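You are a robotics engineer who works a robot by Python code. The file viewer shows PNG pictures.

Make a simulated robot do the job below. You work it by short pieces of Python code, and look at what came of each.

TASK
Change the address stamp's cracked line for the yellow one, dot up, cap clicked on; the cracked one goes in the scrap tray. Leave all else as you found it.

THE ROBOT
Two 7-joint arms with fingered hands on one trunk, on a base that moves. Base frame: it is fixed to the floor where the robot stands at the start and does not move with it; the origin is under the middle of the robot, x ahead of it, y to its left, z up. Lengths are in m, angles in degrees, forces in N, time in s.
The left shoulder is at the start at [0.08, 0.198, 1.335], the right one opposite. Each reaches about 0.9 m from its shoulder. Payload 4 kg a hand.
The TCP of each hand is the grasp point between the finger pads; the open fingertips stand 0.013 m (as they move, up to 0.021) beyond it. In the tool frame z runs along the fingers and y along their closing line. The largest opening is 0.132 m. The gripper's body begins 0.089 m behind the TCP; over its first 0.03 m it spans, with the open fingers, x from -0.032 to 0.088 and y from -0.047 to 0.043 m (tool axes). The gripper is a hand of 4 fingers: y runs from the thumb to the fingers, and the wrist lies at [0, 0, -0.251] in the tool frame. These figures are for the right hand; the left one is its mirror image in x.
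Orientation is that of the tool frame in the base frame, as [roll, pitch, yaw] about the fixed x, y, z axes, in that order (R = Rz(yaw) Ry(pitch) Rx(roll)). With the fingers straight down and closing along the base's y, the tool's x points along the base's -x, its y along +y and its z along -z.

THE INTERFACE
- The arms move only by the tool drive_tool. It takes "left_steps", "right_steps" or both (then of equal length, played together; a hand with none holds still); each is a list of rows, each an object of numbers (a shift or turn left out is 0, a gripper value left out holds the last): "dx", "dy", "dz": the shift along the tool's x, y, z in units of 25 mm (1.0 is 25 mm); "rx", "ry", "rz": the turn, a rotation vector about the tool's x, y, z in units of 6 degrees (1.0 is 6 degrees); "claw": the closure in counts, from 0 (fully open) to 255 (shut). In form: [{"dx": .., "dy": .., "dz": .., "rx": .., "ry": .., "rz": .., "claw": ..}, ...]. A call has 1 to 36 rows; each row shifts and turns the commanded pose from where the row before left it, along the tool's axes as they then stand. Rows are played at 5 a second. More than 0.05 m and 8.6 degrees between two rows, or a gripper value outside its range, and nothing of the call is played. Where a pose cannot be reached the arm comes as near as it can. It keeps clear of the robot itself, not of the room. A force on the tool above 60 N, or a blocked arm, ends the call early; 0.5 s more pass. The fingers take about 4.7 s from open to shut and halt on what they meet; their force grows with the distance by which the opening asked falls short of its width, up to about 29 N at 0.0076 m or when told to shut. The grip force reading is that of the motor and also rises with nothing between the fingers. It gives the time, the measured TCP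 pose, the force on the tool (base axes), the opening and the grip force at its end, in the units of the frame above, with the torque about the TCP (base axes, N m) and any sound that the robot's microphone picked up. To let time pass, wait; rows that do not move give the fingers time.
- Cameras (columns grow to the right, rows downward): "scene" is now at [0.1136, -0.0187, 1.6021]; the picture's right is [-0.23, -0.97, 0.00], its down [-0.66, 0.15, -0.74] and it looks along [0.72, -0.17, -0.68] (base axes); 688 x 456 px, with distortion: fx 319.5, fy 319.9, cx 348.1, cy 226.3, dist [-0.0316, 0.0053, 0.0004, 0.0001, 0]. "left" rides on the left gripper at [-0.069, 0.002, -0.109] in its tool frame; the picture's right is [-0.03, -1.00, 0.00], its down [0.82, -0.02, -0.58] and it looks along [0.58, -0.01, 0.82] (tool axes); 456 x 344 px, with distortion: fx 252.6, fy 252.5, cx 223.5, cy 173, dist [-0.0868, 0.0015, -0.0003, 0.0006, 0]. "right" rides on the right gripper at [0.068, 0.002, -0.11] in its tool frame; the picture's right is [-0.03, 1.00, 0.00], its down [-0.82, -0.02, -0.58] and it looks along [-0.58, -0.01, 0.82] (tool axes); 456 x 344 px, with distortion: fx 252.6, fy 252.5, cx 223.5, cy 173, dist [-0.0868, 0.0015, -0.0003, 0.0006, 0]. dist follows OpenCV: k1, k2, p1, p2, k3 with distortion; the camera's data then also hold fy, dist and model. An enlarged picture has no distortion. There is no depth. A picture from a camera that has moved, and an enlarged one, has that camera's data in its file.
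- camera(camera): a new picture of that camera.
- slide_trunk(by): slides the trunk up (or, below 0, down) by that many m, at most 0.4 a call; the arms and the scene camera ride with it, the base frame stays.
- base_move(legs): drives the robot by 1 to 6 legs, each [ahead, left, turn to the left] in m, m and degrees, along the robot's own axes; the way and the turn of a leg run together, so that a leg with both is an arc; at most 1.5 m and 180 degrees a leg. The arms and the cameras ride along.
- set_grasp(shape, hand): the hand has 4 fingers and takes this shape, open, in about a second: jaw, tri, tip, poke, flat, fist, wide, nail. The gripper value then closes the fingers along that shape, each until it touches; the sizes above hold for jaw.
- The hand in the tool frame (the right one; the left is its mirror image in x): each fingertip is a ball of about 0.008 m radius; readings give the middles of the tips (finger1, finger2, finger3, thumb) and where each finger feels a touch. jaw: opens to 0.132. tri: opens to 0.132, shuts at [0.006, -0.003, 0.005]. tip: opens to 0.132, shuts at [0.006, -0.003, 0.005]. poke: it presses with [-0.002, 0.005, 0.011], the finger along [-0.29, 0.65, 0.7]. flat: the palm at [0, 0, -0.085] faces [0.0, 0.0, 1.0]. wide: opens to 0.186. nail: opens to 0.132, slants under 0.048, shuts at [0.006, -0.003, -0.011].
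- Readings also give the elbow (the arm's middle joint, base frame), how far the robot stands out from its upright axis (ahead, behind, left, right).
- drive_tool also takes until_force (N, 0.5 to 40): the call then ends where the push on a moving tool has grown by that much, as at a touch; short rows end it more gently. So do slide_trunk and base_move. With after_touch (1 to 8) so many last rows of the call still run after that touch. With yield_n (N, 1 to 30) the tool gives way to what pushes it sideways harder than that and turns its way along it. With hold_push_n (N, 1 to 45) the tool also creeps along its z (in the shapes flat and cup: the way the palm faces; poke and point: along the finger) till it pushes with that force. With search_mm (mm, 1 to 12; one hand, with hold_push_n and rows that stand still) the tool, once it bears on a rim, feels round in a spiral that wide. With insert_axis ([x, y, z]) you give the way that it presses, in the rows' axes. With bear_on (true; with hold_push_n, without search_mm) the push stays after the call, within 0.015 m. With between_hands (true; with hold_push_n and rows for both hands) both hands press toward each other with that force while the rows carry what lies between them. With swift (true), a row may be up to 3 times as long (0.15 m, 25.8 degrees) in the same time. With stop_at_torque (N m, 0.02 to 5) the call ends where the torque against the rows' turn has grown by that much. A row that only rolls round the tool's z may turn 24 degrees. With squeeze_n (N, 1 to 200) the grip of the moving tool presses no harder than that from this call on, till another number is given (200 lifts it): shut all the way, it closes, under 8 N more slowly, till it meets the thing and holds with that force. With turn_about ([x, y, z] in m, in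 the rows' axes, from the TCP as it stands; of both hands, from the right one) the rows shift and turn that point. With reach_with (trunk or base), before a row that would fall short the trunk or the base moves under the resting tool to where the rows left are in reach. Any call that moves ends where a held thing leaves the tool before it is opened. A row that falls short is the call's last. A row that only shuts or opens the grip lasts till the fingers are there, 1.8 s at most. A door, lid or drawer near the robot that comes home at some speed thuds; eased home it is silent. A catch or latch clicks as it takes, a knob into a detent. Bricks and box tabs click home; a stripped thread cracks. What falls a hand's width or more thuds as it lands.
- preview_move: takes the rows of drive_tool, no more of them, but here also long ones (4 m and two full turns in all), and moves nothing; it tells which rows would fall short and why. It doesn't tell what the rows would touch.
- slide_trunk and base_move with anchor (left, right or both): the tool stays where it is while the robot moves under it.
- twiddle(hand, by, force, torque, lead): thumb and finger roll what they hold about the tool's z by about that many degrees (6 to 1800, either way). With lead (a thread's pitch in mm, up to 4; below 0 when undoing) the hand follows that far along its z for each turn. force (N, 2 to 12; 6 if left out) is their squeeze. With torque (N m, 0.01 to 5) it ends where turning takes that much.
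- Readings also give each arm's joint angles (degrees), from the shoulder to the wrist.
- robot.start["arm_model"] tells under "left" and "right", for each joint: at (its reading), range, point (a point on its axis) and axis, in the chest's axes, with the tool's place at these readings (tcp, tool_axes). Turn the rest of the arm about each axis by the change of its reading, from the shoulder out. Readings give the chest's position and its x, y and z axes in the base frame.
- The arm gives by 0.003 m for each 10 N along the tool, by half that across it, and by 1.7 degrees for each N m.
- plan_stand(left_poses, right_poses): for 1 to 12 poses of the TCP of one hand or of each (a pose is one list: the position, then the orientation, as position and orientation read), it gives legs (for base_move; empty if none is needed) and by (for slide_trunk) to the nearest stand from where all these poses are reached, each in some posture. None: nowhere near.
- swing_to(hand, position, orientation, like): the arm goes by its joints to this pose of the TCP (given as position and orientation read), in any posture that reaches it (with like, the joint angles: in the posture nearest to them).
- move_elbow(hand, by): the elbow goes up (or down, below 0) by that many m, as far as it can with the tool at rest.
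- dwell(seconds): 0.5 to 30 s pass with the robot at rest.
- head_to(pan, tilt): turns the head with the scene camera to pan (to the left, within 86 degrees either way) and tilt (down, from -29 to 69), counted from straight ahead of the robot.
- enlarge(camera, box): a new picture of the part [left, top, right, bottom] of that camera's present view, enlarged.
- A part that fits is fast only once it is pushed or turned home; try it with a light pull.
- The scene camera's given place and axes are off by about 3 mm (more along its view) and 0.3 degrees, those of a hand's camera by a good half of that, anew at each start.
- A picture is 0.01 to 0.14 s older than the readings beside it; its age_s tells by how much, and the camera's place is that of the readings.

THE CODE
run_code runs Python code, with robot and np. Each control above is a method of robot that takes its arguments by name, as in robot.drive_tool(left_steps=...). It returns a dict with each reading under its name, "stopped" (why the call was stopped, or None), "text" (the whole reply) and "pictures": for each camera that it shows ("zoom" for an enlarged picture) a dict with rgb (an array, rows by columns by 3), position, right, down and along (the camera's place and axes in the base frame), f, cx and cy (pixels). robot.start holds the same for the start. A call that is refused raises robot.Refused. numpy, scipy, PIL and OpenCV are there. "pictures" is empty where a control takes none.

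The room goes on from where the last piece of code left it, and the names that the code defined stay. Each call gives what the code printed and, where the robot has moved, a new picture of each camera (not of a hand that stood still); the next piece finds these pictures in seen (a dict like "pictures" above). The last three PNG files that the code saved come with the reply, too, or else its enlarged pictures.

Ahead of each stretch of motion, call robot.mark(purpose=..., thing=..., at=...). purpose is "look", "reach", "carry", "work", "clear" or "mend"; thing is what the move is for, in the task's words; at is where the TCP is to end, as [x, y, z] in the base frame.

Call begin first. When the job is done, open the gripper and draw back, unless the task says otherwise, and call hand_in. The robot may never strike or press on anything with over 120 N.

Request:
begin()

```text
The code runs in /workdir/runs/start0.
time_s: 0.0
left_position: [0.4253, 0.1725, 0.9242]
left_orientation: [180.0, 0.1, 180.0]
left_ft_force: [-0.3, 0.6, -0.3]
left_torque: [0.0, 0.0, 0.0]
left_gripper_width: 0.132
left_finger_force: 0.1
left_shape: jaw
left_fingertips: [[-0.018, 0.0739, 0.0055], [0.0181, 0.0744, 0.0038], [0.0181, -0.0739, 0.0046], [-0.0182, -0.073, 0.0045]]
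left_joint angles: [-4.1, -26.6, 64.2, 79.1, 110.9, 158.3, -154.9]
left_elbow: [0.134, 0.1968, 1.0746]
right_position: [0.4328, -0.1508, 0.9254]
right_orientation: [-179.9, 0.0, 180.0]
right_ft_force: [-0.2, 0.6, -0.8]
right_torque: [0.02, 0.01, 0.0]
right_gripper_width: 0.1318
right_finger_force: 0.0
right_shape: jaw
right_fingertips: [[0.0181, 0.0735, 0.005], [-0.0176, 0.0736, 0.0053], [-0.0186, -0.074, 0.0045], [0.0177, -0.0738, 0.0051]]
right_joint angles: [-7.6, -21.2, 58.2, 81.1, 105.8, 163.9, 23.4]
right_elbow: [0.1472, -0.1899, 1.0649]
trunk travel left (down, up): [-0.744, 0.096]
robot x, y, heading: [0.0003, 0.0004, 0.2]
stands out: [0.52, 0.275, 0.275, 0.275]
chest position: [0.0029, 0.0001, 1.3361]
chest axes: [[1.0, 0.0, -0.0016], [0.0, 1.0, 0.0], [0.0016, 0.0, 1.0]]
head pan, tilt: [-13.1, 42.5]
at 0 s; pictures: scene, right, left
```

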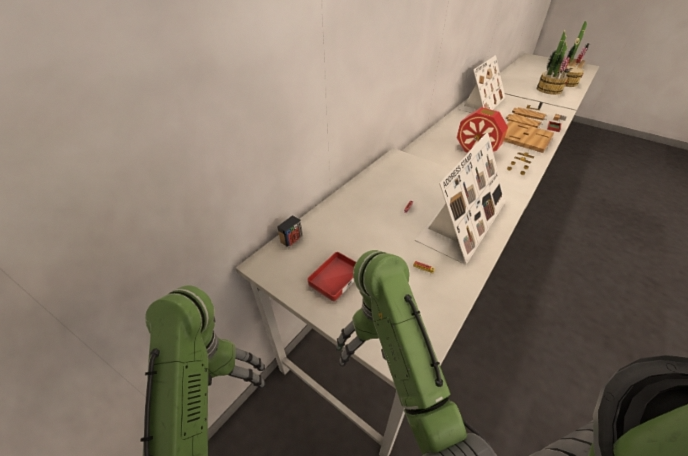

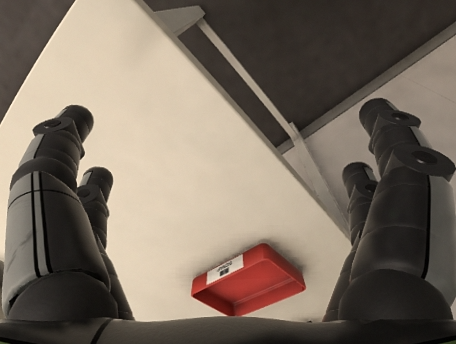

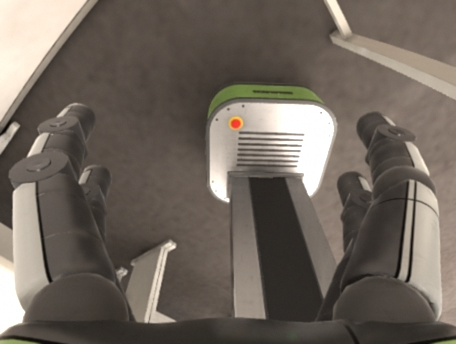

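```python
from PIL import Image
import cv2
def save(p, name, s=1):
    im = Image.fromarray(p['rgb'])
    if s!=1: im = im.resize((int(im.width*s), int(im.height*s)), Image.LANCZOS)
    im.save(name)
print(robot.start.keys())
print(robot.start['arm_model'])
r1 = robot.enlarge(camera='scene', box=[420,125,530,270])
r2 = robot.enlarge(camera='scene', box=[260,200,375,310])
r3 = robot.enlarge(camera='scene', box=[380,190,470,285])
for r in (r1,r2,r3):
    p=r['pictures']['zoom']; print({k:(v if k!='rgb' else v.shape) for k,v in p.items()})
```

```text
dict_keys(['stopped', 'text', 'time_s', 'left_position', 'left_orientation', 'left_ft_force', 'left_torque', 'left_gripper_width', 'left_finger_force', 'left_shape', 'left_fingertips', 'left_joint angles', 'left_elbow', 'right_position', 'right_orientation', 'right_ft_force', 'right_torque', 'right_gripper_width', 'right_finger_force', 'right_shape', 'right_fingertips', 'right_joint angles', 'right_elbow', 'trunk travel left (down, up)', 'robot x, y, heading', 'stands out', 'chest position', 'chest axes', 'head pan, tilt', 'pictures', 'arm_model'])
{'left': {'at': [-4.13, -26.63, 64.16, 79.05, 110.94, 158.33, -154.93], 'range': [[-107.0, 107.0], [-66.0, 124.0], [-26.0, 95.0], [2.0, 147.0], [-164.0, 164.0], [-164.0, 164.0], [-172.0, 172.0]], 'point': [[0.0778, 0.1975, 0.1003], [0.0779, 0.1975, 0.0003], [0.0031, 0.2029, -0.15], [0.1338, 0.1935, -0.261], [0.2369, 0.186, -0.2494], [0.4219, 0.1727, -0.1563], [0.422, 0.1727, -0.2263]], 'axis': [[-0.0016, 0.0, 1.0], [-0.072, -0.9974, -0.0001], [-0.072, -0.9974, -0.0001], [-0.072, -0.9974, -0.0001], [-0.8913, 0.0644, -0.4487], [-0.7855, 0.3669, 0.4983], [-0.0023, 0.0, 1.0]], 'slides': [False, False, False, False, False, False, False], 'tcp': [0.4224, 0.1727, -0.4076], 'tool_axes': [[-1.0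, 0.0, -0.0023], [0.0, 1.0, 0.0], [0.0023, 0.0, -1.0]]}, 'right': {'at': [-7.57, -21.25, 58.23, 81.11, 105.8, 163.89, 23.37], 'range': [[-107.0, 107.0], [-66.0, 124.0], [-26.0, 95.0], [2.0, 147.0], [-164.0, 164.0], [-164.0, 164.0], [-172.0, 172.0]], 'point': [[0.0778, -0.1976, 0.1003], [0.0779, -0.1976, 0.0003], [0.0178, -0.2056, -0.1564], [0.1467, -0.1885, -0.2687], [0.2489, -0.1749, -0.2543], [0.4302, -0.1508, -0.1563], [0.4303, -0.1508, -0.2263]], 'axis': [[0.0016, 0.0, -1.0], [0.1318, -0.9913, 0.0002], [0.1318, -0.9913, 0.0002], [0.1318, -0.9913, 0.0002], [0.8738, 0.1162, 0.4723], [0.7961, 0.3435, -0.4983], [0.0023, 0.0002, -1.0]], 'slides': [False, False, False, False, False, False, False], 'tcp': [0.4307, -0.1507, -0.4077], 'tool_axes': [[-1.0, 0.0001, -0.0023], [0.0001, 1.0, 0.0002], [0.0023, 0.0002, -1.0]]}}
{'position': array([ 0.1136, -0.0187,  1.6021]), 'right': array([-2.261e-01, -9.741e-01,  4.000e-04]), 'down': array([-0.6591,  0.1527, -0.7364]), 'along': array([ 0.7173, -0.1667, -0.6765]), 'f': 986.1, 'cx': -51.7, 'cy': 316.3, 'age_s': 0.031, 'rgb': (452, 688, 3)}
{'position': array([ 0.1136, -0.0187,  1.6021]), 'right': array([-2.261e-01, -9.741e-01,  4.000e-04]), 'down': array([-0.6591,  0.1527, -0.7364]), 'along': array([ 0.7173, -0.1667, -0.6765]), 'f': 1310.1, 'cx': 470.1, 'cy': 107.9, 'age_s': 0.031, 'rgb': (452, 688, 3)}
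{'position': array([ 0.1136, -0.0187,  1.6021]), 'right': array([-2.261e-01, -9.741e-01,  4.000e-04]), 'down': array([-0.6591,  0.1527, -0.7364]), 'along': array([ 0.7173, -0.1667, -0.6765]), 'f': 1514.6, 'cx': -22.3, 'cy': 172.9, 'age_s': 0.031, 'rgb': (452, 688, 3)}
at 0 s; pictures: 002_zoom.png, 003_zoom.png, 004_zoom.png
```

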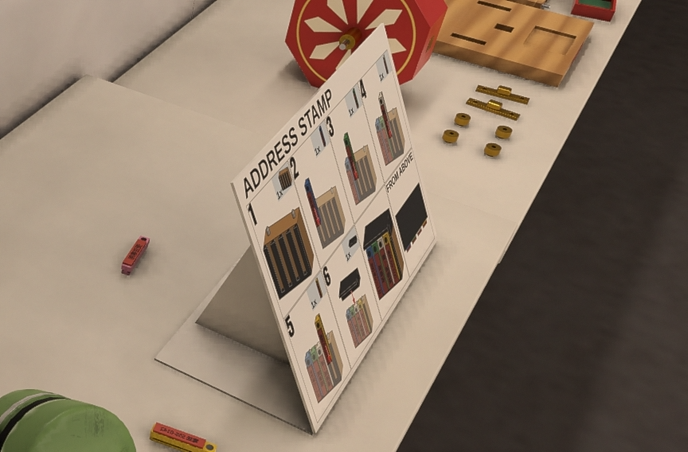

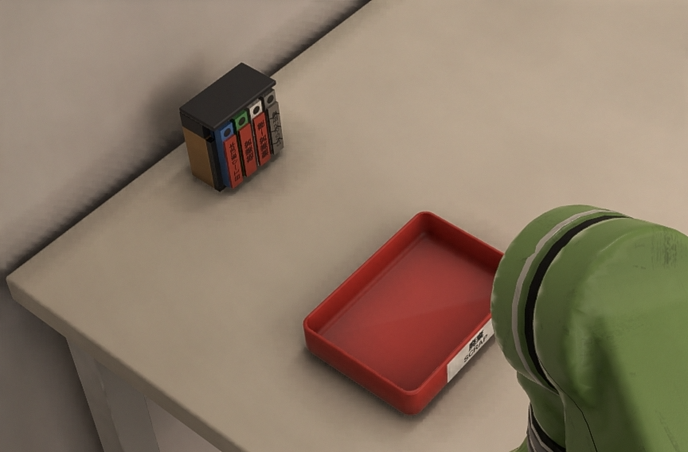

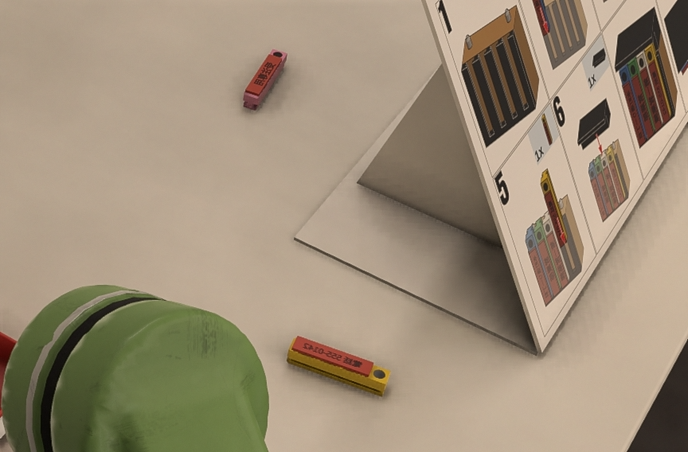

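```python
Z={}
def zoom(cam, box, name=None, s=1.5):
    r = robot.enlarge(camera=cam, box=box); p=r['pictures']['zoom']
    if name: Z[name]=p; save(p, name+'.png', s)
    return p
zoom('scene',[268,210,316,252],'stamp0',2)
zoom('scene',[438,165,505,225],'card0',2)
zoom('scene',[445,190,512,262],'card1',2)
for k in Z: print(k, Z[k]['f'], Z[k]['cx'],Z[k]['cy'],Z[k]['rgb'].shape)
```

```text
stamp0 3434.7 947.7 175.6 (452, 688, 3)
card0 2387.5 -583.8 461.7 (452, 688, 3)
card1 1994.2 -475.1 228.2 (452, 688, 3)
at 0 s; pictures: stamp0.png, card0.png, card1.png
```

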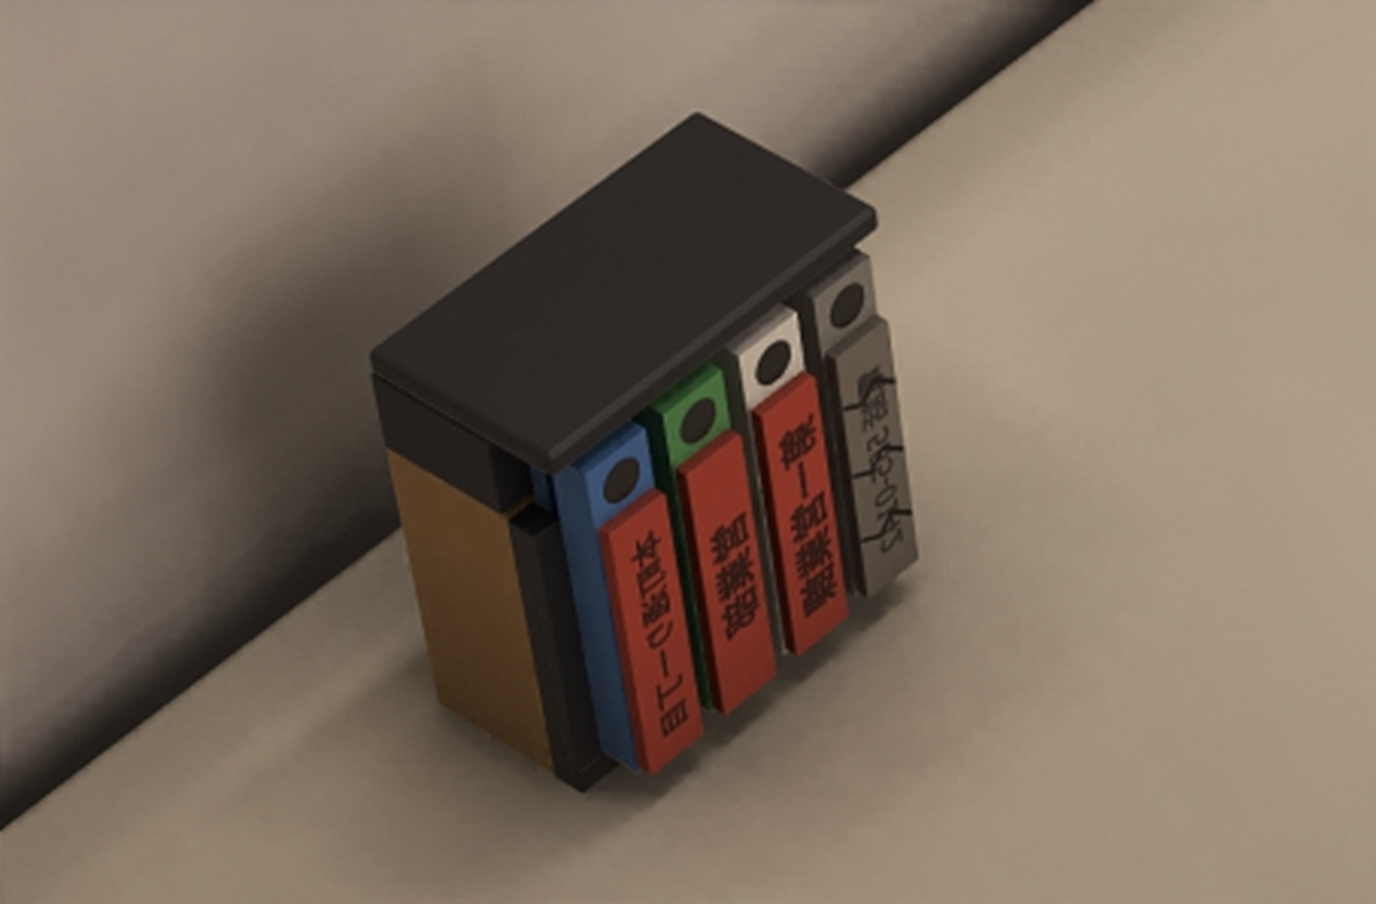

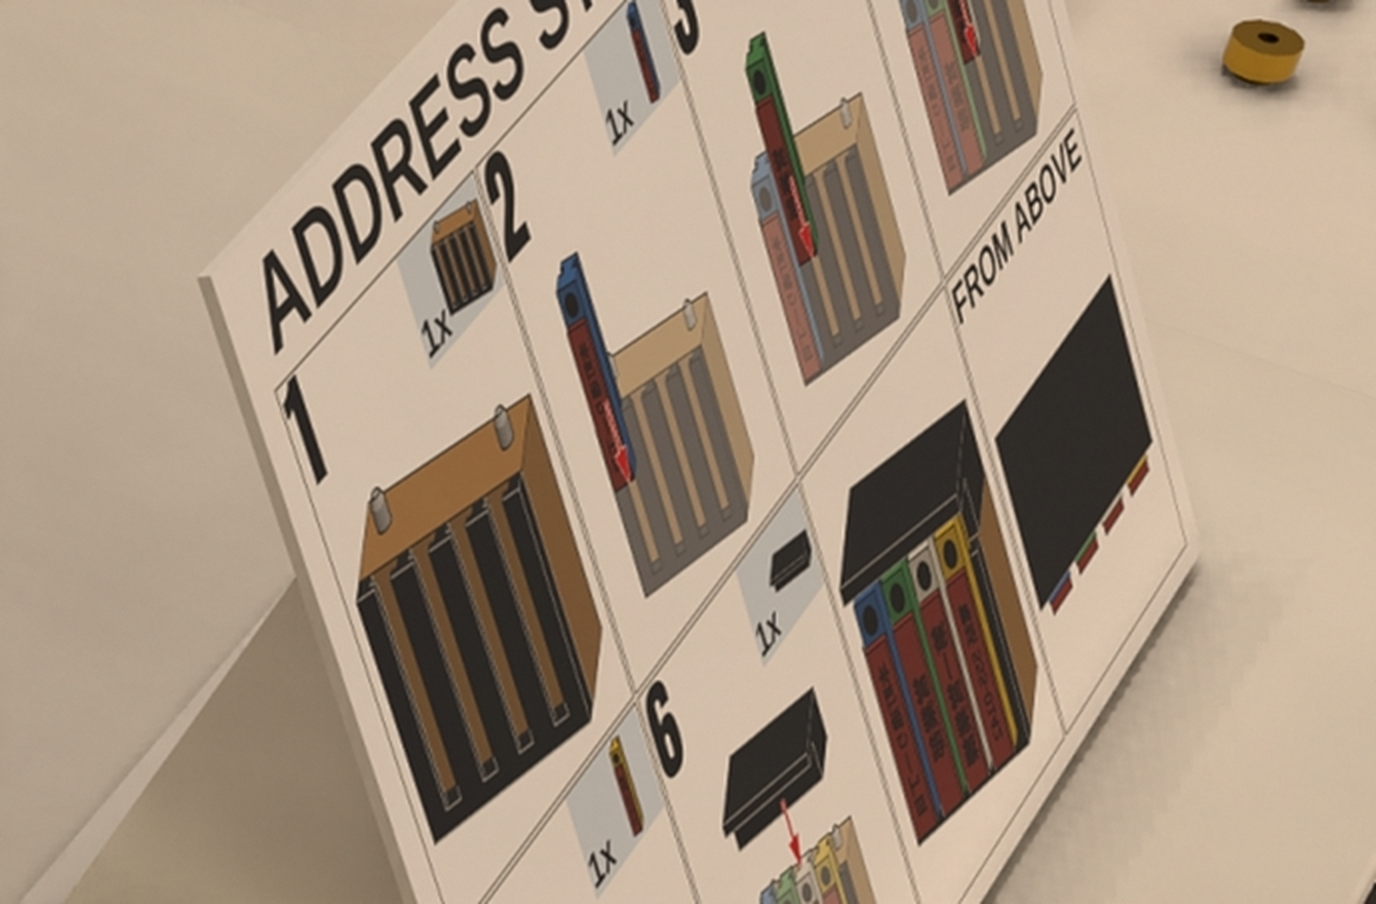

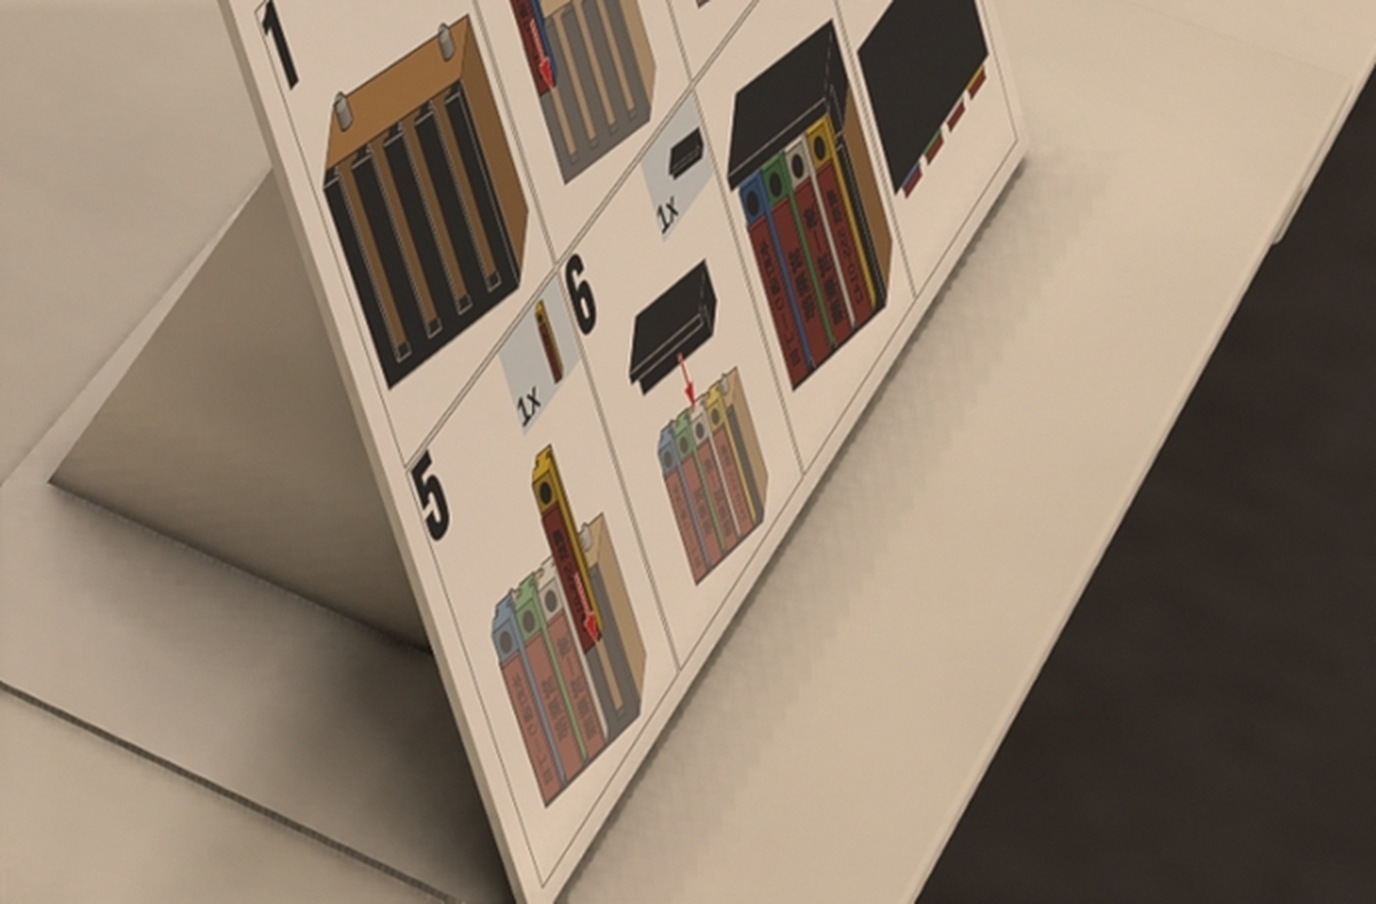

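```python
for c,p in robot.start['pictures'].items():
    print(c,{k:(v if k!='rgb' else v.shape) for k,v in p.items()})
zoom('right',[180,225,320,330],'trayR',2)
zoom('scene',[300,245,365,305],'trayS',2)
zoom('scene',[405,250,445,282],'yel0',2)
for k in ['trayR','trayS','yel0']: print(k, {a:b for a,b in Z[k].items() if a!='rgb'},Z[k]['rgb'].shape)
```

```text
scene {'position': array([ 0.1136, -0.0187,  1.6021]), 'right': array([-2.261e-01, -9.741e-01,  4.000e-04]), 'down': array([-0.6591,  0.1527, -0.7364]), 'along': array([ 0.7173, -0.1667, -0.6765]), 'f': 319.5, 'cx': 348.1, 'cy': 226.3, 'fy': 319.9, 'dist': array([-0.0316,  0.0053,  0.0004,  0.0001,  0.    ]), 'model': 'radial', 'age_s': 0.031, 'rgb': (456, 688, 3)}
right {'position': array([ 0.3647, -0.1479,  1.0341]), 'right': array([ 0.0261,  0.9997, -0.0011]), 'down': array([ 0.8163, -0.0206,  0.5772]), 'along': array([ 0.5769, -0.0159, -0.8166]), 'f': 252.6, 'cx': 223.5, 'cy': 173.0, 'fy': 252.5, 'dist': array([-0.0868,  0.0015, -0.0003,  0.0006,  0.    ]), 'model': 'radial', 'age_s': 0.019, 'rgb': (344, 456, 3)}
left {'position': array([0.4947, 0.1758, 1.0342]), 'right': array([ 2.540e-02, -9.997e-01, -1.000e-04]), 'down': array([-0.816 , -0.0209,  0.5776]), 'along': array([-0.5775, -0.0146, -0.8163]), 'f': 252.6, 'cx': 223.5, 'cy': 173.0, 'fy': 252.5, 'dist': array([-0.0868,  0.0015, -0.0003,  0.0006,  0.    ]), 'model': 'radial', 'age_s': 0.045, 'rgb': (344, 456, 3)}
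trayR {'position': array([ 0.3647, -0.1479,  1.0341]), 'right': array([ 0.0261,  0.9997, -0.0011]), 'down': array([ 0.8163, -0.0206,  0.5772]), 'along': array([ 0.5769, -0.0159, -0.8166]), 'f': 773.9, 'cx': 141.8, 'cy': -160.3, 'age_s': 0.019} (347, 456, 3)
trayS {'position': array([ 0.1136, -0.0187,  1.6021]), 'right': array([-2.261e-01, -9.741e-01,  4.000e-04]), 'down': array([-0.6591,  0.1527, -0.7364]), 'along': array([ 0.7173, -0.1667, -0.6765]), 'f': 2404.3, 'cx': 461.8, 'cy': -140.9, 'age_s': 0.031} (452, 688, 3)
yel0 {'position': array([ 0.1136, -0.0187,  1.6021]), 'right': array([-2.261e-01, -9.741e-01,  4.000e-04]), 'down': array([-0.6591,  0.1527, -0.7364]), 'along': array([ 0.7173, -0.1667, -0.6765]), 'f': 4504.0, 'cx': -743.3, 'cy': -334.2, 'age_s': 0.031} (452, 688, 3)
at 0 s; pictures: trayR.png, trayS.png, yel0.png
```

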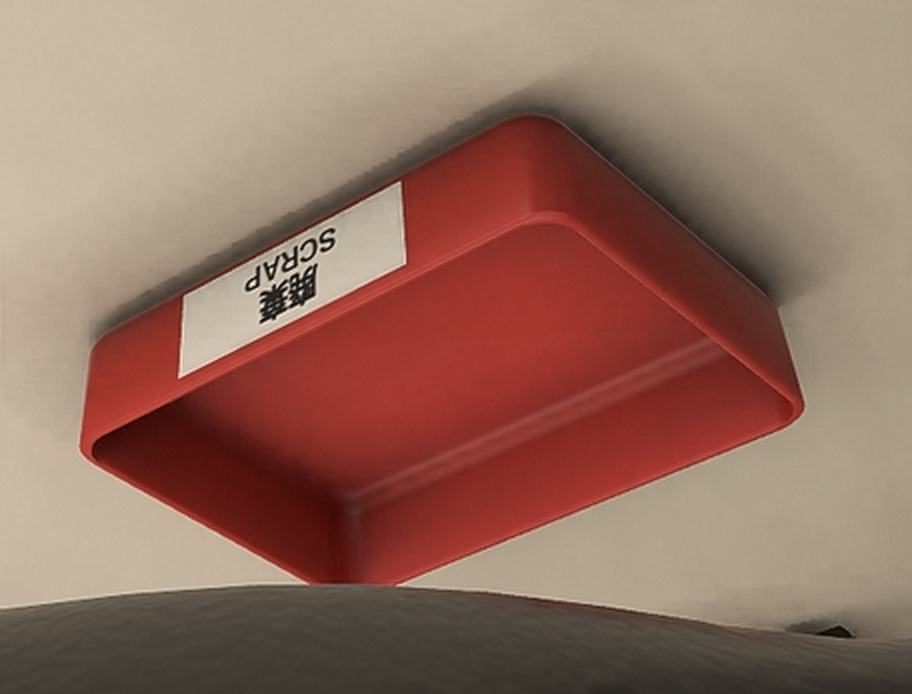

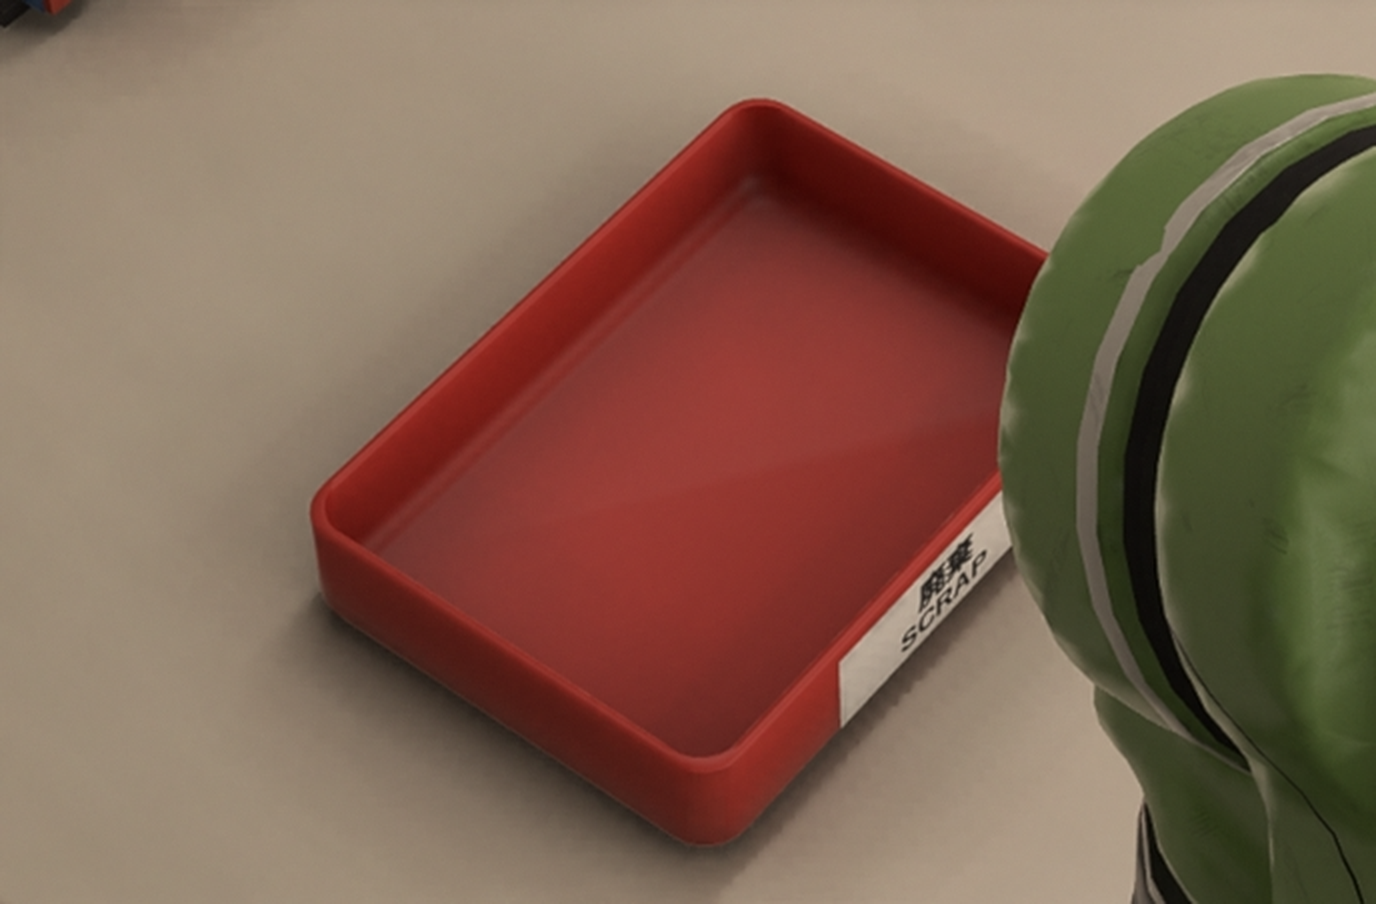

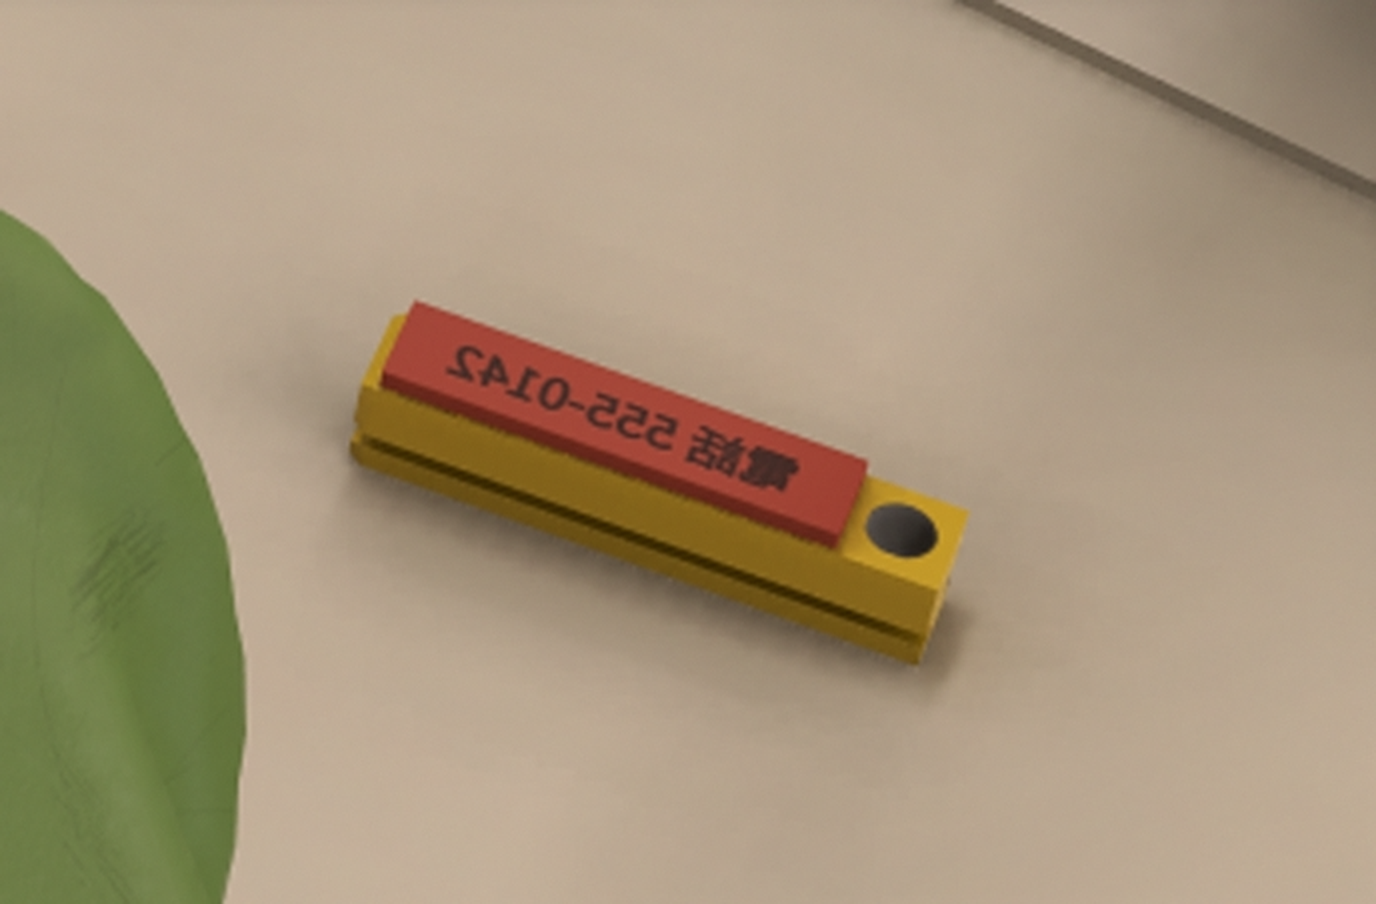

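```python
np.set_printoptions(precision=4, suppress=True, linewidth=160)
def ray(p,u,v,s=1):
    if s!=1: u=(u+0.5)/s-0.5; v=(v+0.5)/s-0.5
    if 'dist' in p:
        K=np.array([[p['f'],0,p['cx']],[0,p['fy'],p['cy']],[0,0,1]])
        x,y=cv2.undistortPoints(np.array([[[u,v]]],float),K,np.array(p['dist'],float))[0,0]
    else: x,y=(u-p['cx'])/p['f'],(v-p['cy'])/p['f']
    d=x*np.array(p['right'])+y*np.array(p['down'])+np.array(p['along'])
    return np.array(p['position']), d/np.linalg.norm(d)
def tri(*rays):
    A=np.zeros((3,3));b=np.zeros(3)
    for o,d in rays:
        M=np.eye(3)-np.outer(d,d);A+=M;b+=M@o
    X=np.linalg.solve(A,b)
    return X,[round(float(np.linalg.norm(np.cross(X-o,d))),4) for o,d in rays]
def onz(r,z):
    o,d=r; return o+d*(z-o[2])/d[2]
def proj(p,X,s=1):
    X=np.atleast_2d(X)-np.array(p['position'])
    c=np.stack([X@p['right'],X@p['down'],X@p['along']],1)
    if 'dist' in p:
        K=np.array([[p['f'],0,p['cx']],[0,p['fy'],p['cy']],[0,0,1]])
        uv=cv2.projectPoints(c,np.zeros(3),np.zeros(3),K,np.array(p['dist'],float))[0][:,0]
    else: uv=np.stack([p['f']*c[:,0]/c[:,2]+p['cx'],p['f']*c[:,1]/c[:,2]+p['cy']],1)
    return (uv+0.5)*s-0.5
print(tri(ray(Z['trayR'],401,182,2),ray(Z['trayS'],842,726,2)))
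print(tri(ray(Z['trayR'],406,264,2),ray(Z['trayS'],840,660,2)))
print(tri(ray(Z['trayR'],838,625,2),ray(Z['stamp0'],583,791,2)))
```

```text
(array([ 0.6711, -0.1302,  0.8065]), [0.0017, 0.0017])
(array([ 0.6717, -0.1303,  0.8277]), [0.0015, 0.0015])
(array([0.9053, 0.0148, 0.8034]), [0.0015, 0.0015])
at 0 s; pictures: none, as the robot has not moved
```

```python
zt=0.804
S0=robot.start['pictures']['scene']; R0=robot.start['pictures']['right']
for n,(u,v) in dict(backleft=(236,267),backright=(396,149),frontR=(535,189),front2=(441,361),front3=(480,288), leftedge=(330,338),far1=(599,66),far2=(520,55)).items(): print(n,onz(ray(S0,u,v),zt))
for n,(u,v) in dict(e1=(141,0),e2=(340,236),f1=(76,0),f2=(0,127)).items(): print(n,onz(ray(R0,u,v),zt))
p=Z['stamp0']
for n,(u,v) in dict(bl=(441,704),fl=(583,791)).items(): print(n,onz(ray(p,u,v,2),zt))
for h in (0.07,0.075,0.08,0.085):
    print(h,[onz(ray(p,u,v,2),zt+h) for (u,v) in [(371,354),(697,112),(877,208),(552,458)]])
p=Z['yel0']
print([onz(ray(p,u,v,2),zt) for (u,v) in [(352,462),(918,665)]])
for h in (0.012,0.016,0.02):
    print(h,[onz(ray(p,u,v,2),zt+h) for (u,v) in [(361,384),(937,591),(969,511),(395,315)]])
p=Z['trayS']
print([onz(ray(p,u,v,2),zt+0.026) for (u,v) in [(303,510),(760,88),(712,785)]])
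p=r3['pictures']['zoom']
print('card',[onz(ray(p,u,v),zt) for (u,v) in [(294,239),(540,356),(250,109),(283,62)]])
p=r1['pictures']['zoom']
print('card',[onz(ray(p,u,v),zt) for (u,v) in [(314,433),(436,240)]])
for h in (.2,.25,.28,.3):print(h,[onz(ray(p,u,v),zt+h) for (u,v) in [(232,181),(384,24)]])
```

```text
backleft [0.8517 0.1843 0.804 ]
backright [ 1.4647 -0.5798  0.804 ]
frontR [ 1.0092 -1.0488  0.804 ]
front2 [ 0.4134 -0.3313  0.804 ]
front3 [ 0.5964 -0.5465  0.804 ]
leftedge [ 0.5399 -0.0681  0.804 ]
far1 [ 2.4582 -2.7797  0.804 ]
far2 [ 2.8806 -2.2931  0.804 ]
e1 [ 0.3602 -0.2126  0.804 ]
e2 [0.639  0.0072 0.804 ]
f1 [ 0.3556 -0.2655  0.804 ]
f2 [ 0.4611 -0.3899  0.804 ]
bl [0.9307 0.0343 0.804 ]
fl [0.9058 0.0135 0.804 ]
0.07 [array([0.939 , 0.0346, 0.874 ]), array([ 0.9859, -0.021 ,  0.874 ]), array([ 0.9556, -0.0467,  0.874 ]), array([0.9088, 0.0091, 0.874 ])]
0.075 [array([0.9333, 0.0343, 0.879 ]), array([ 0.9799, -0.0209,  0.879 ]), array([ 0.9499, -0.0465,  0.879 ]), array([0.9033, 0.0089, 0.879 ])]
0.08 [array([0.9276, 0.0339, 0.884 ]), array([ 0.9739, -0.0209,  0.884 ]), array([ 0.9441, -0.0463,  0.884 ]), array([0.8978, 0.0087, 0.884 ])]
0.085 [array([0.922 , 0.0335, 0.889 ]), array([ 0.9679, -0.0209,  0.889 ]), array([ 0.9383, -0.0461,  0.889 ]), array([0.8924, 0.0085, 0.889 ])]
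[array([ 0.7245, -0.3782,  0.804 ]), array([ 0.6821, -0.4293,  0.804 ])]
0.012 [array([ 0.726 , -0.3781,  0.816 ]), array([ 0.6829, -0.4296,  0.816 ]), array([ 0.6928, -0.438 ,  0.816 ]), array([ 0.735 , -0.3859,  0.816 ])]
0.016 [array([ 0.7229, -0.3763,  0.82  ]), array([ 0.68  , -0.4275,  0.82  ]), array([ 0.6899, -0.4359,  0.82  ]), array([ 0.7318, -0.384 ,  0.82  ])]
0.02 [array([ 0.7198, -0.3745,  0.824 ]), array([ 0.6771, -0.4255,  0.824 ]), array([ 0.6869, -0.4337,  0.824 ]), array([ 0.7286, -0.3821,  0.824 ])]
[array([ 0.7311, -0.0339,  0.83  ]), array([ 0.8239, -0.1469,  0.83  ]), array([ 0.6479, -0.1013,  0.83  ])]
card [array([ 0.836 , -0.4281,  0.804 ]), array([ 0.691 , -0.5504,  0.804 ]), array([ 0.9848, -0.4494,  0.804 ]), array([ 1.0367, -0.4985,  0.804 ])]
card [array([ 0.6942, -0.5517,  0.804 ]), array([ 0.9596, -0.8696,  0.804 ])]
0.2 [array([ 0.8857, -0.5051,  1.004 ]), array([ 1.1749, -0.8575,  1.004 ])]
0.25 [array([ 0.8211, -0.4644,  1.054 ]), array([ 1.0862, -0.7874,  1.054 ])]
0.28 [array([ 0.7824, -0.44  ,  1.084 ]), array([ 1.0329, -0.7453,  1.084 ])]
0.3 [array([ 0.7566, -0.4238,  1.104 ]), array([ 0.9975, -0.7172,  1.104 ])]
at 0 s; pictures: none, as the robot has not moved
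```

```python
O=np.array([0.338,-0.242,0]); a=np.radians(39.9)
U=np.array([np.cos(a),np.sin(a),0]);V=np.array([-np.sin(a),np.cos(a),0]);W=np.array([0,0,1.])
def T(X): X=np.array(X)-O; return np.array([X@U,X@V,X[2]])
p=r1['pictures']['zoom']
BL=onz(ray(p,316,431),zt+0.003);BR=onz(ray(p,436,240),zt+0.003)
ex=(BR-BL)/np.linalg.norm(BR-BL)
o,d=ray(p,237,181); TL=o+d*((BL-o)@ex)/(d@ex)
ey=(TL-BL); Hc=np.linalg.norm(ey); ey/=Hc; Wc=np.linalg.norm(BR-BL)
print(T(BL),T(BR),T(TL),Wc,Hc)
def rect(x0,x1,y0,y1,name,res=6000):
    cs=np.array([BL+ex*x+ey*y for x in (x0,x1) for y in (y0,y1)])
    uv=proj(S0,cs); box=[int(uv[:,0].min())-1,int(uv[:,1].min())-1,int(uv[:,0].max())+2,int(uv[:,1].max())+2]
    q=zoom('scene',box)
    xs=np.arange(x0,x1,1/res);ys=np.arange(y1,y0,-1/res)
    G=BL+xs[None,:,None]*ex+ys[:,None,None]*ey
    m=proj(q,G.reshape(-1,3)).reshape(len(ys),len(xs),2).astype(np.float32)
    im=cv2.remap(q['rgb'],m[...,0],m[...,1],cv2.INTER_CUBIC)
    Image.fromarray(im).save(name)
rect(0,Wc/2,Hc*0.44,Hc*0.9,'c1.png')
rect(0,Wc/2,0,Hc*0.46,'c2.png')
rect(Wc/2,Wc,0,Hc*0.46,'c3.png')
```

```text
[ 0.0736 -0.4671  0.807 ] [ 0.0739 -0.8757  0.807 ] [ 0.2189 -0.467   1.0653] 0.4085920204079726 0.2963432335811554
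at 0 s; pictures: c1.png, c2.png, c3.png
```

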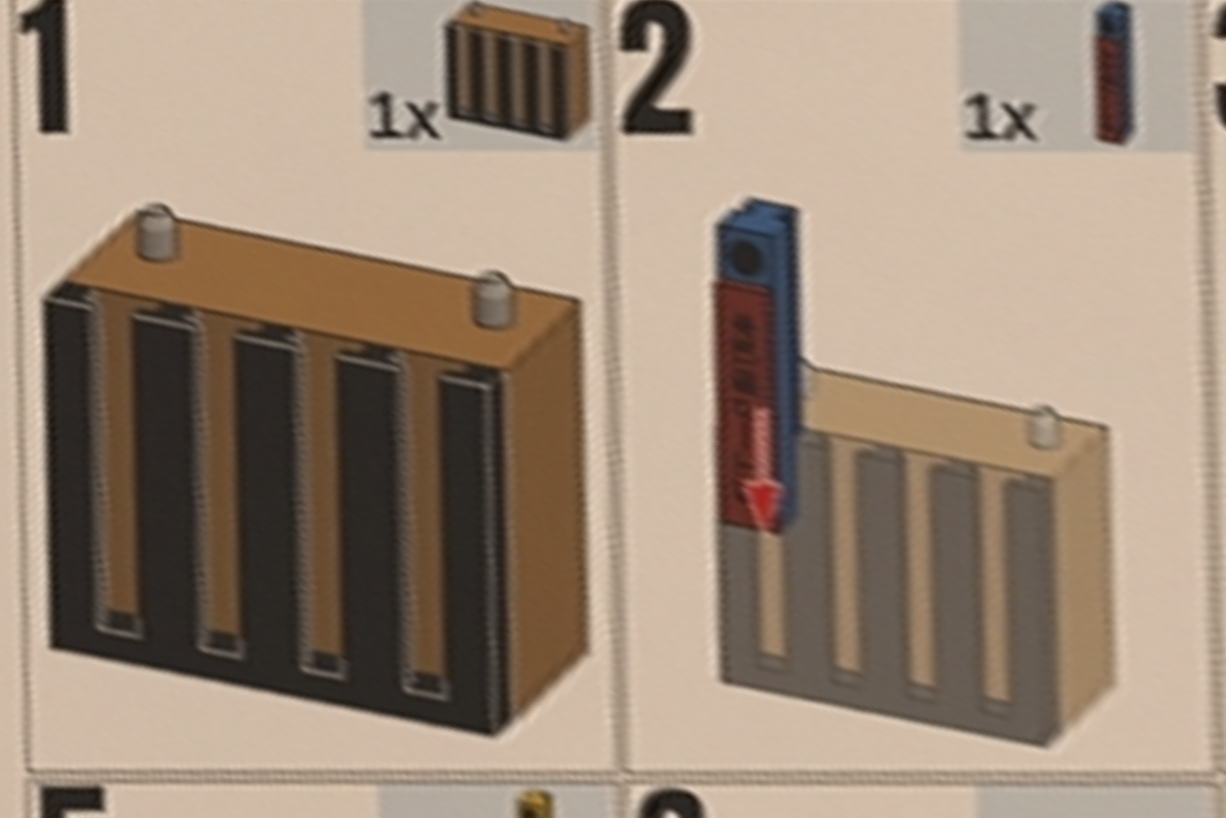

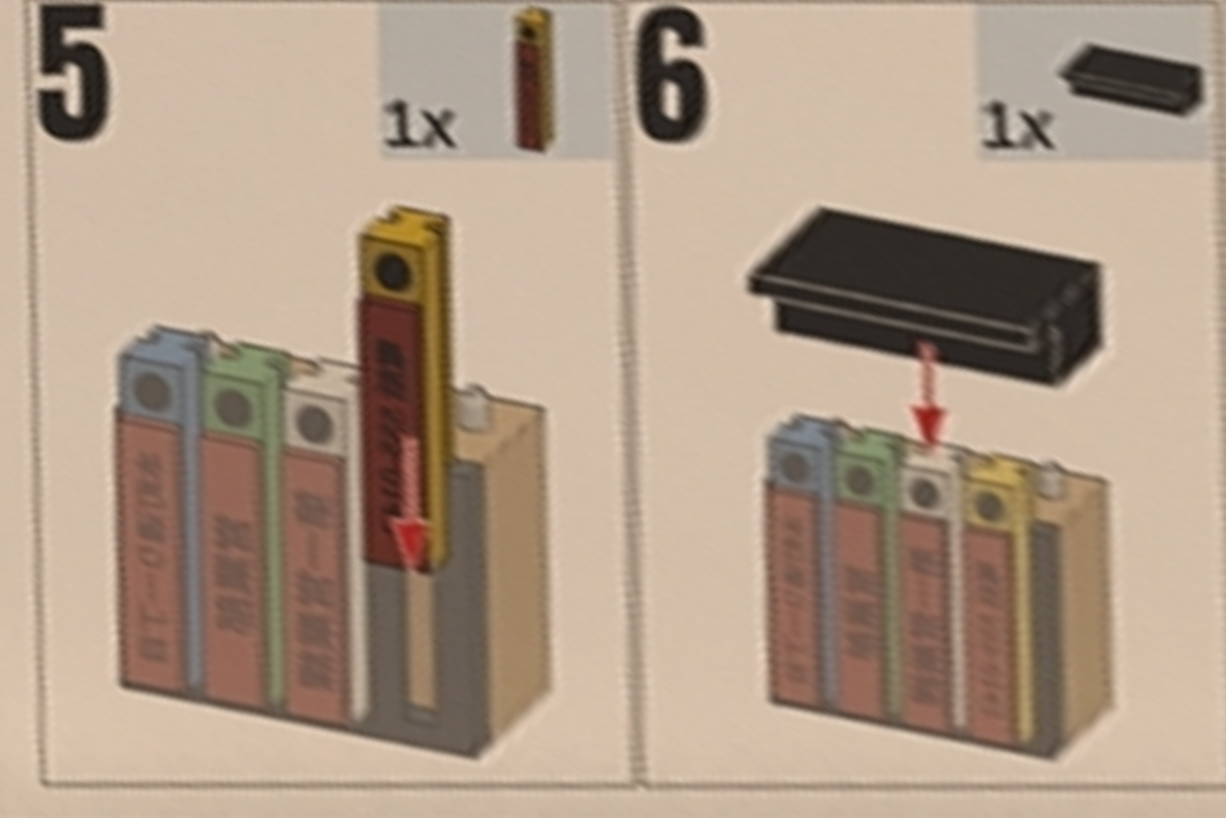

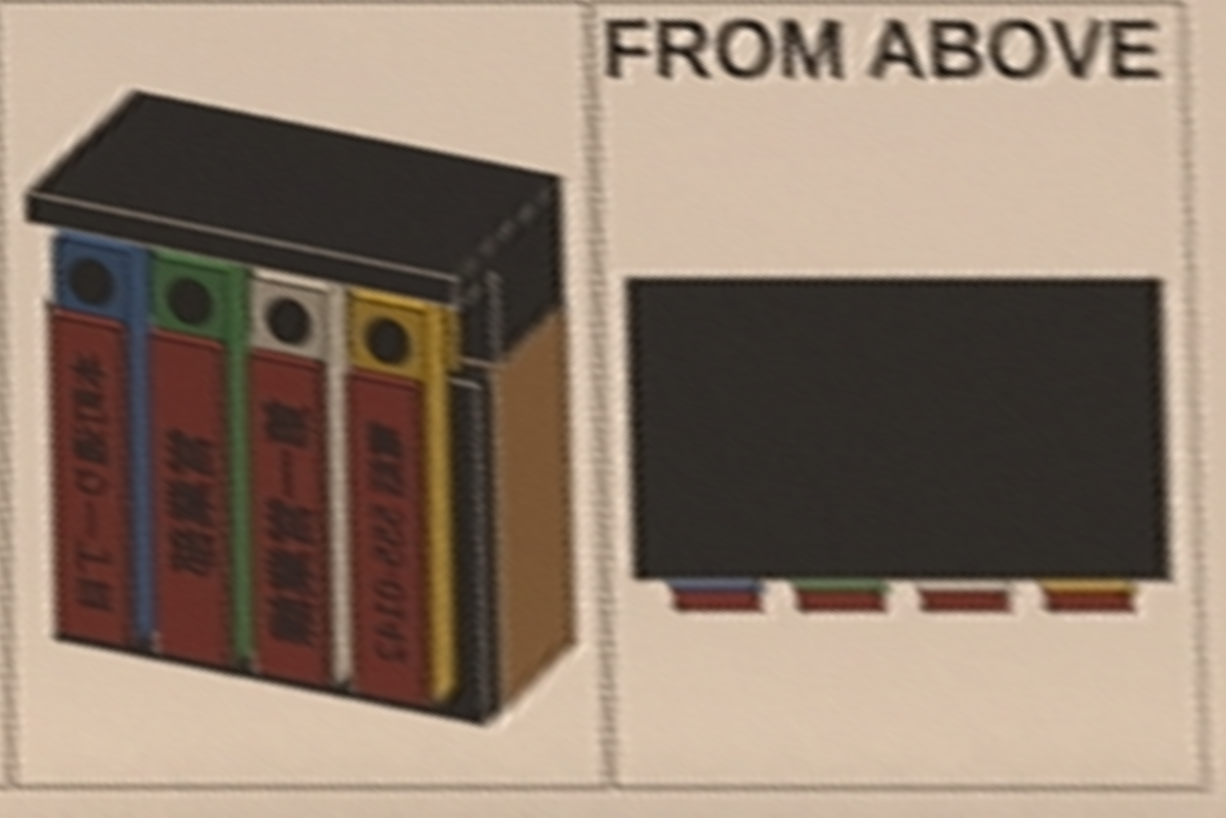

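```python
for uv in [(311,330),(215,436),(285,372),(380,455)]: print(uv,T(onz(ray(S0,*uv),0)))
L0=robot.start['pictures']['left']
for uv in [(100,2),(3,118),(172,245),(122,275),(338,40),(12,130)]: print(uv,onz(ray(L0,*uv),0),T(onz(ray(L0,*uv),0)))
zoom('scene',[130,270,300,420],'handL',2)
zoom('scene',[320,240,470,400],'handR',2)
save(L0,'L0.png',3)
```

```text
(311, 330) [ 0.6773 -0.2832  0.    ]
(215, 436) [0.6708 0.3527 0.    ]
(285, 372) [ 0.6269 -0.033   0.    ]
(380, 455) [ 0.0594 -0.0253  0.    ]
(100, 2) [0.4969 0.616  0.    ] [0.6722 0.5563 0.    ]
(3, 118) [0.052  1.1988 0.    ] [0.7048 1.2888 0.    ]
(172, 245) [-0.8076  0.4713  0.    ] [-0.4214  1.2821  0.    ]
(122, 275) [-1.1732  0.8789  0.    ] [-0.4403  1.8293  0.    ]
(338, 40) [ 0.3892 -0.259   0.    ] [ 0.0284 -0.0459  0.    ]
(12, 130) [-0.0107  1.1778  0.    ] [0.6433 1.3129 0.    ]
at 0 s; pictures: handL.png, handR.png, L0.png
```

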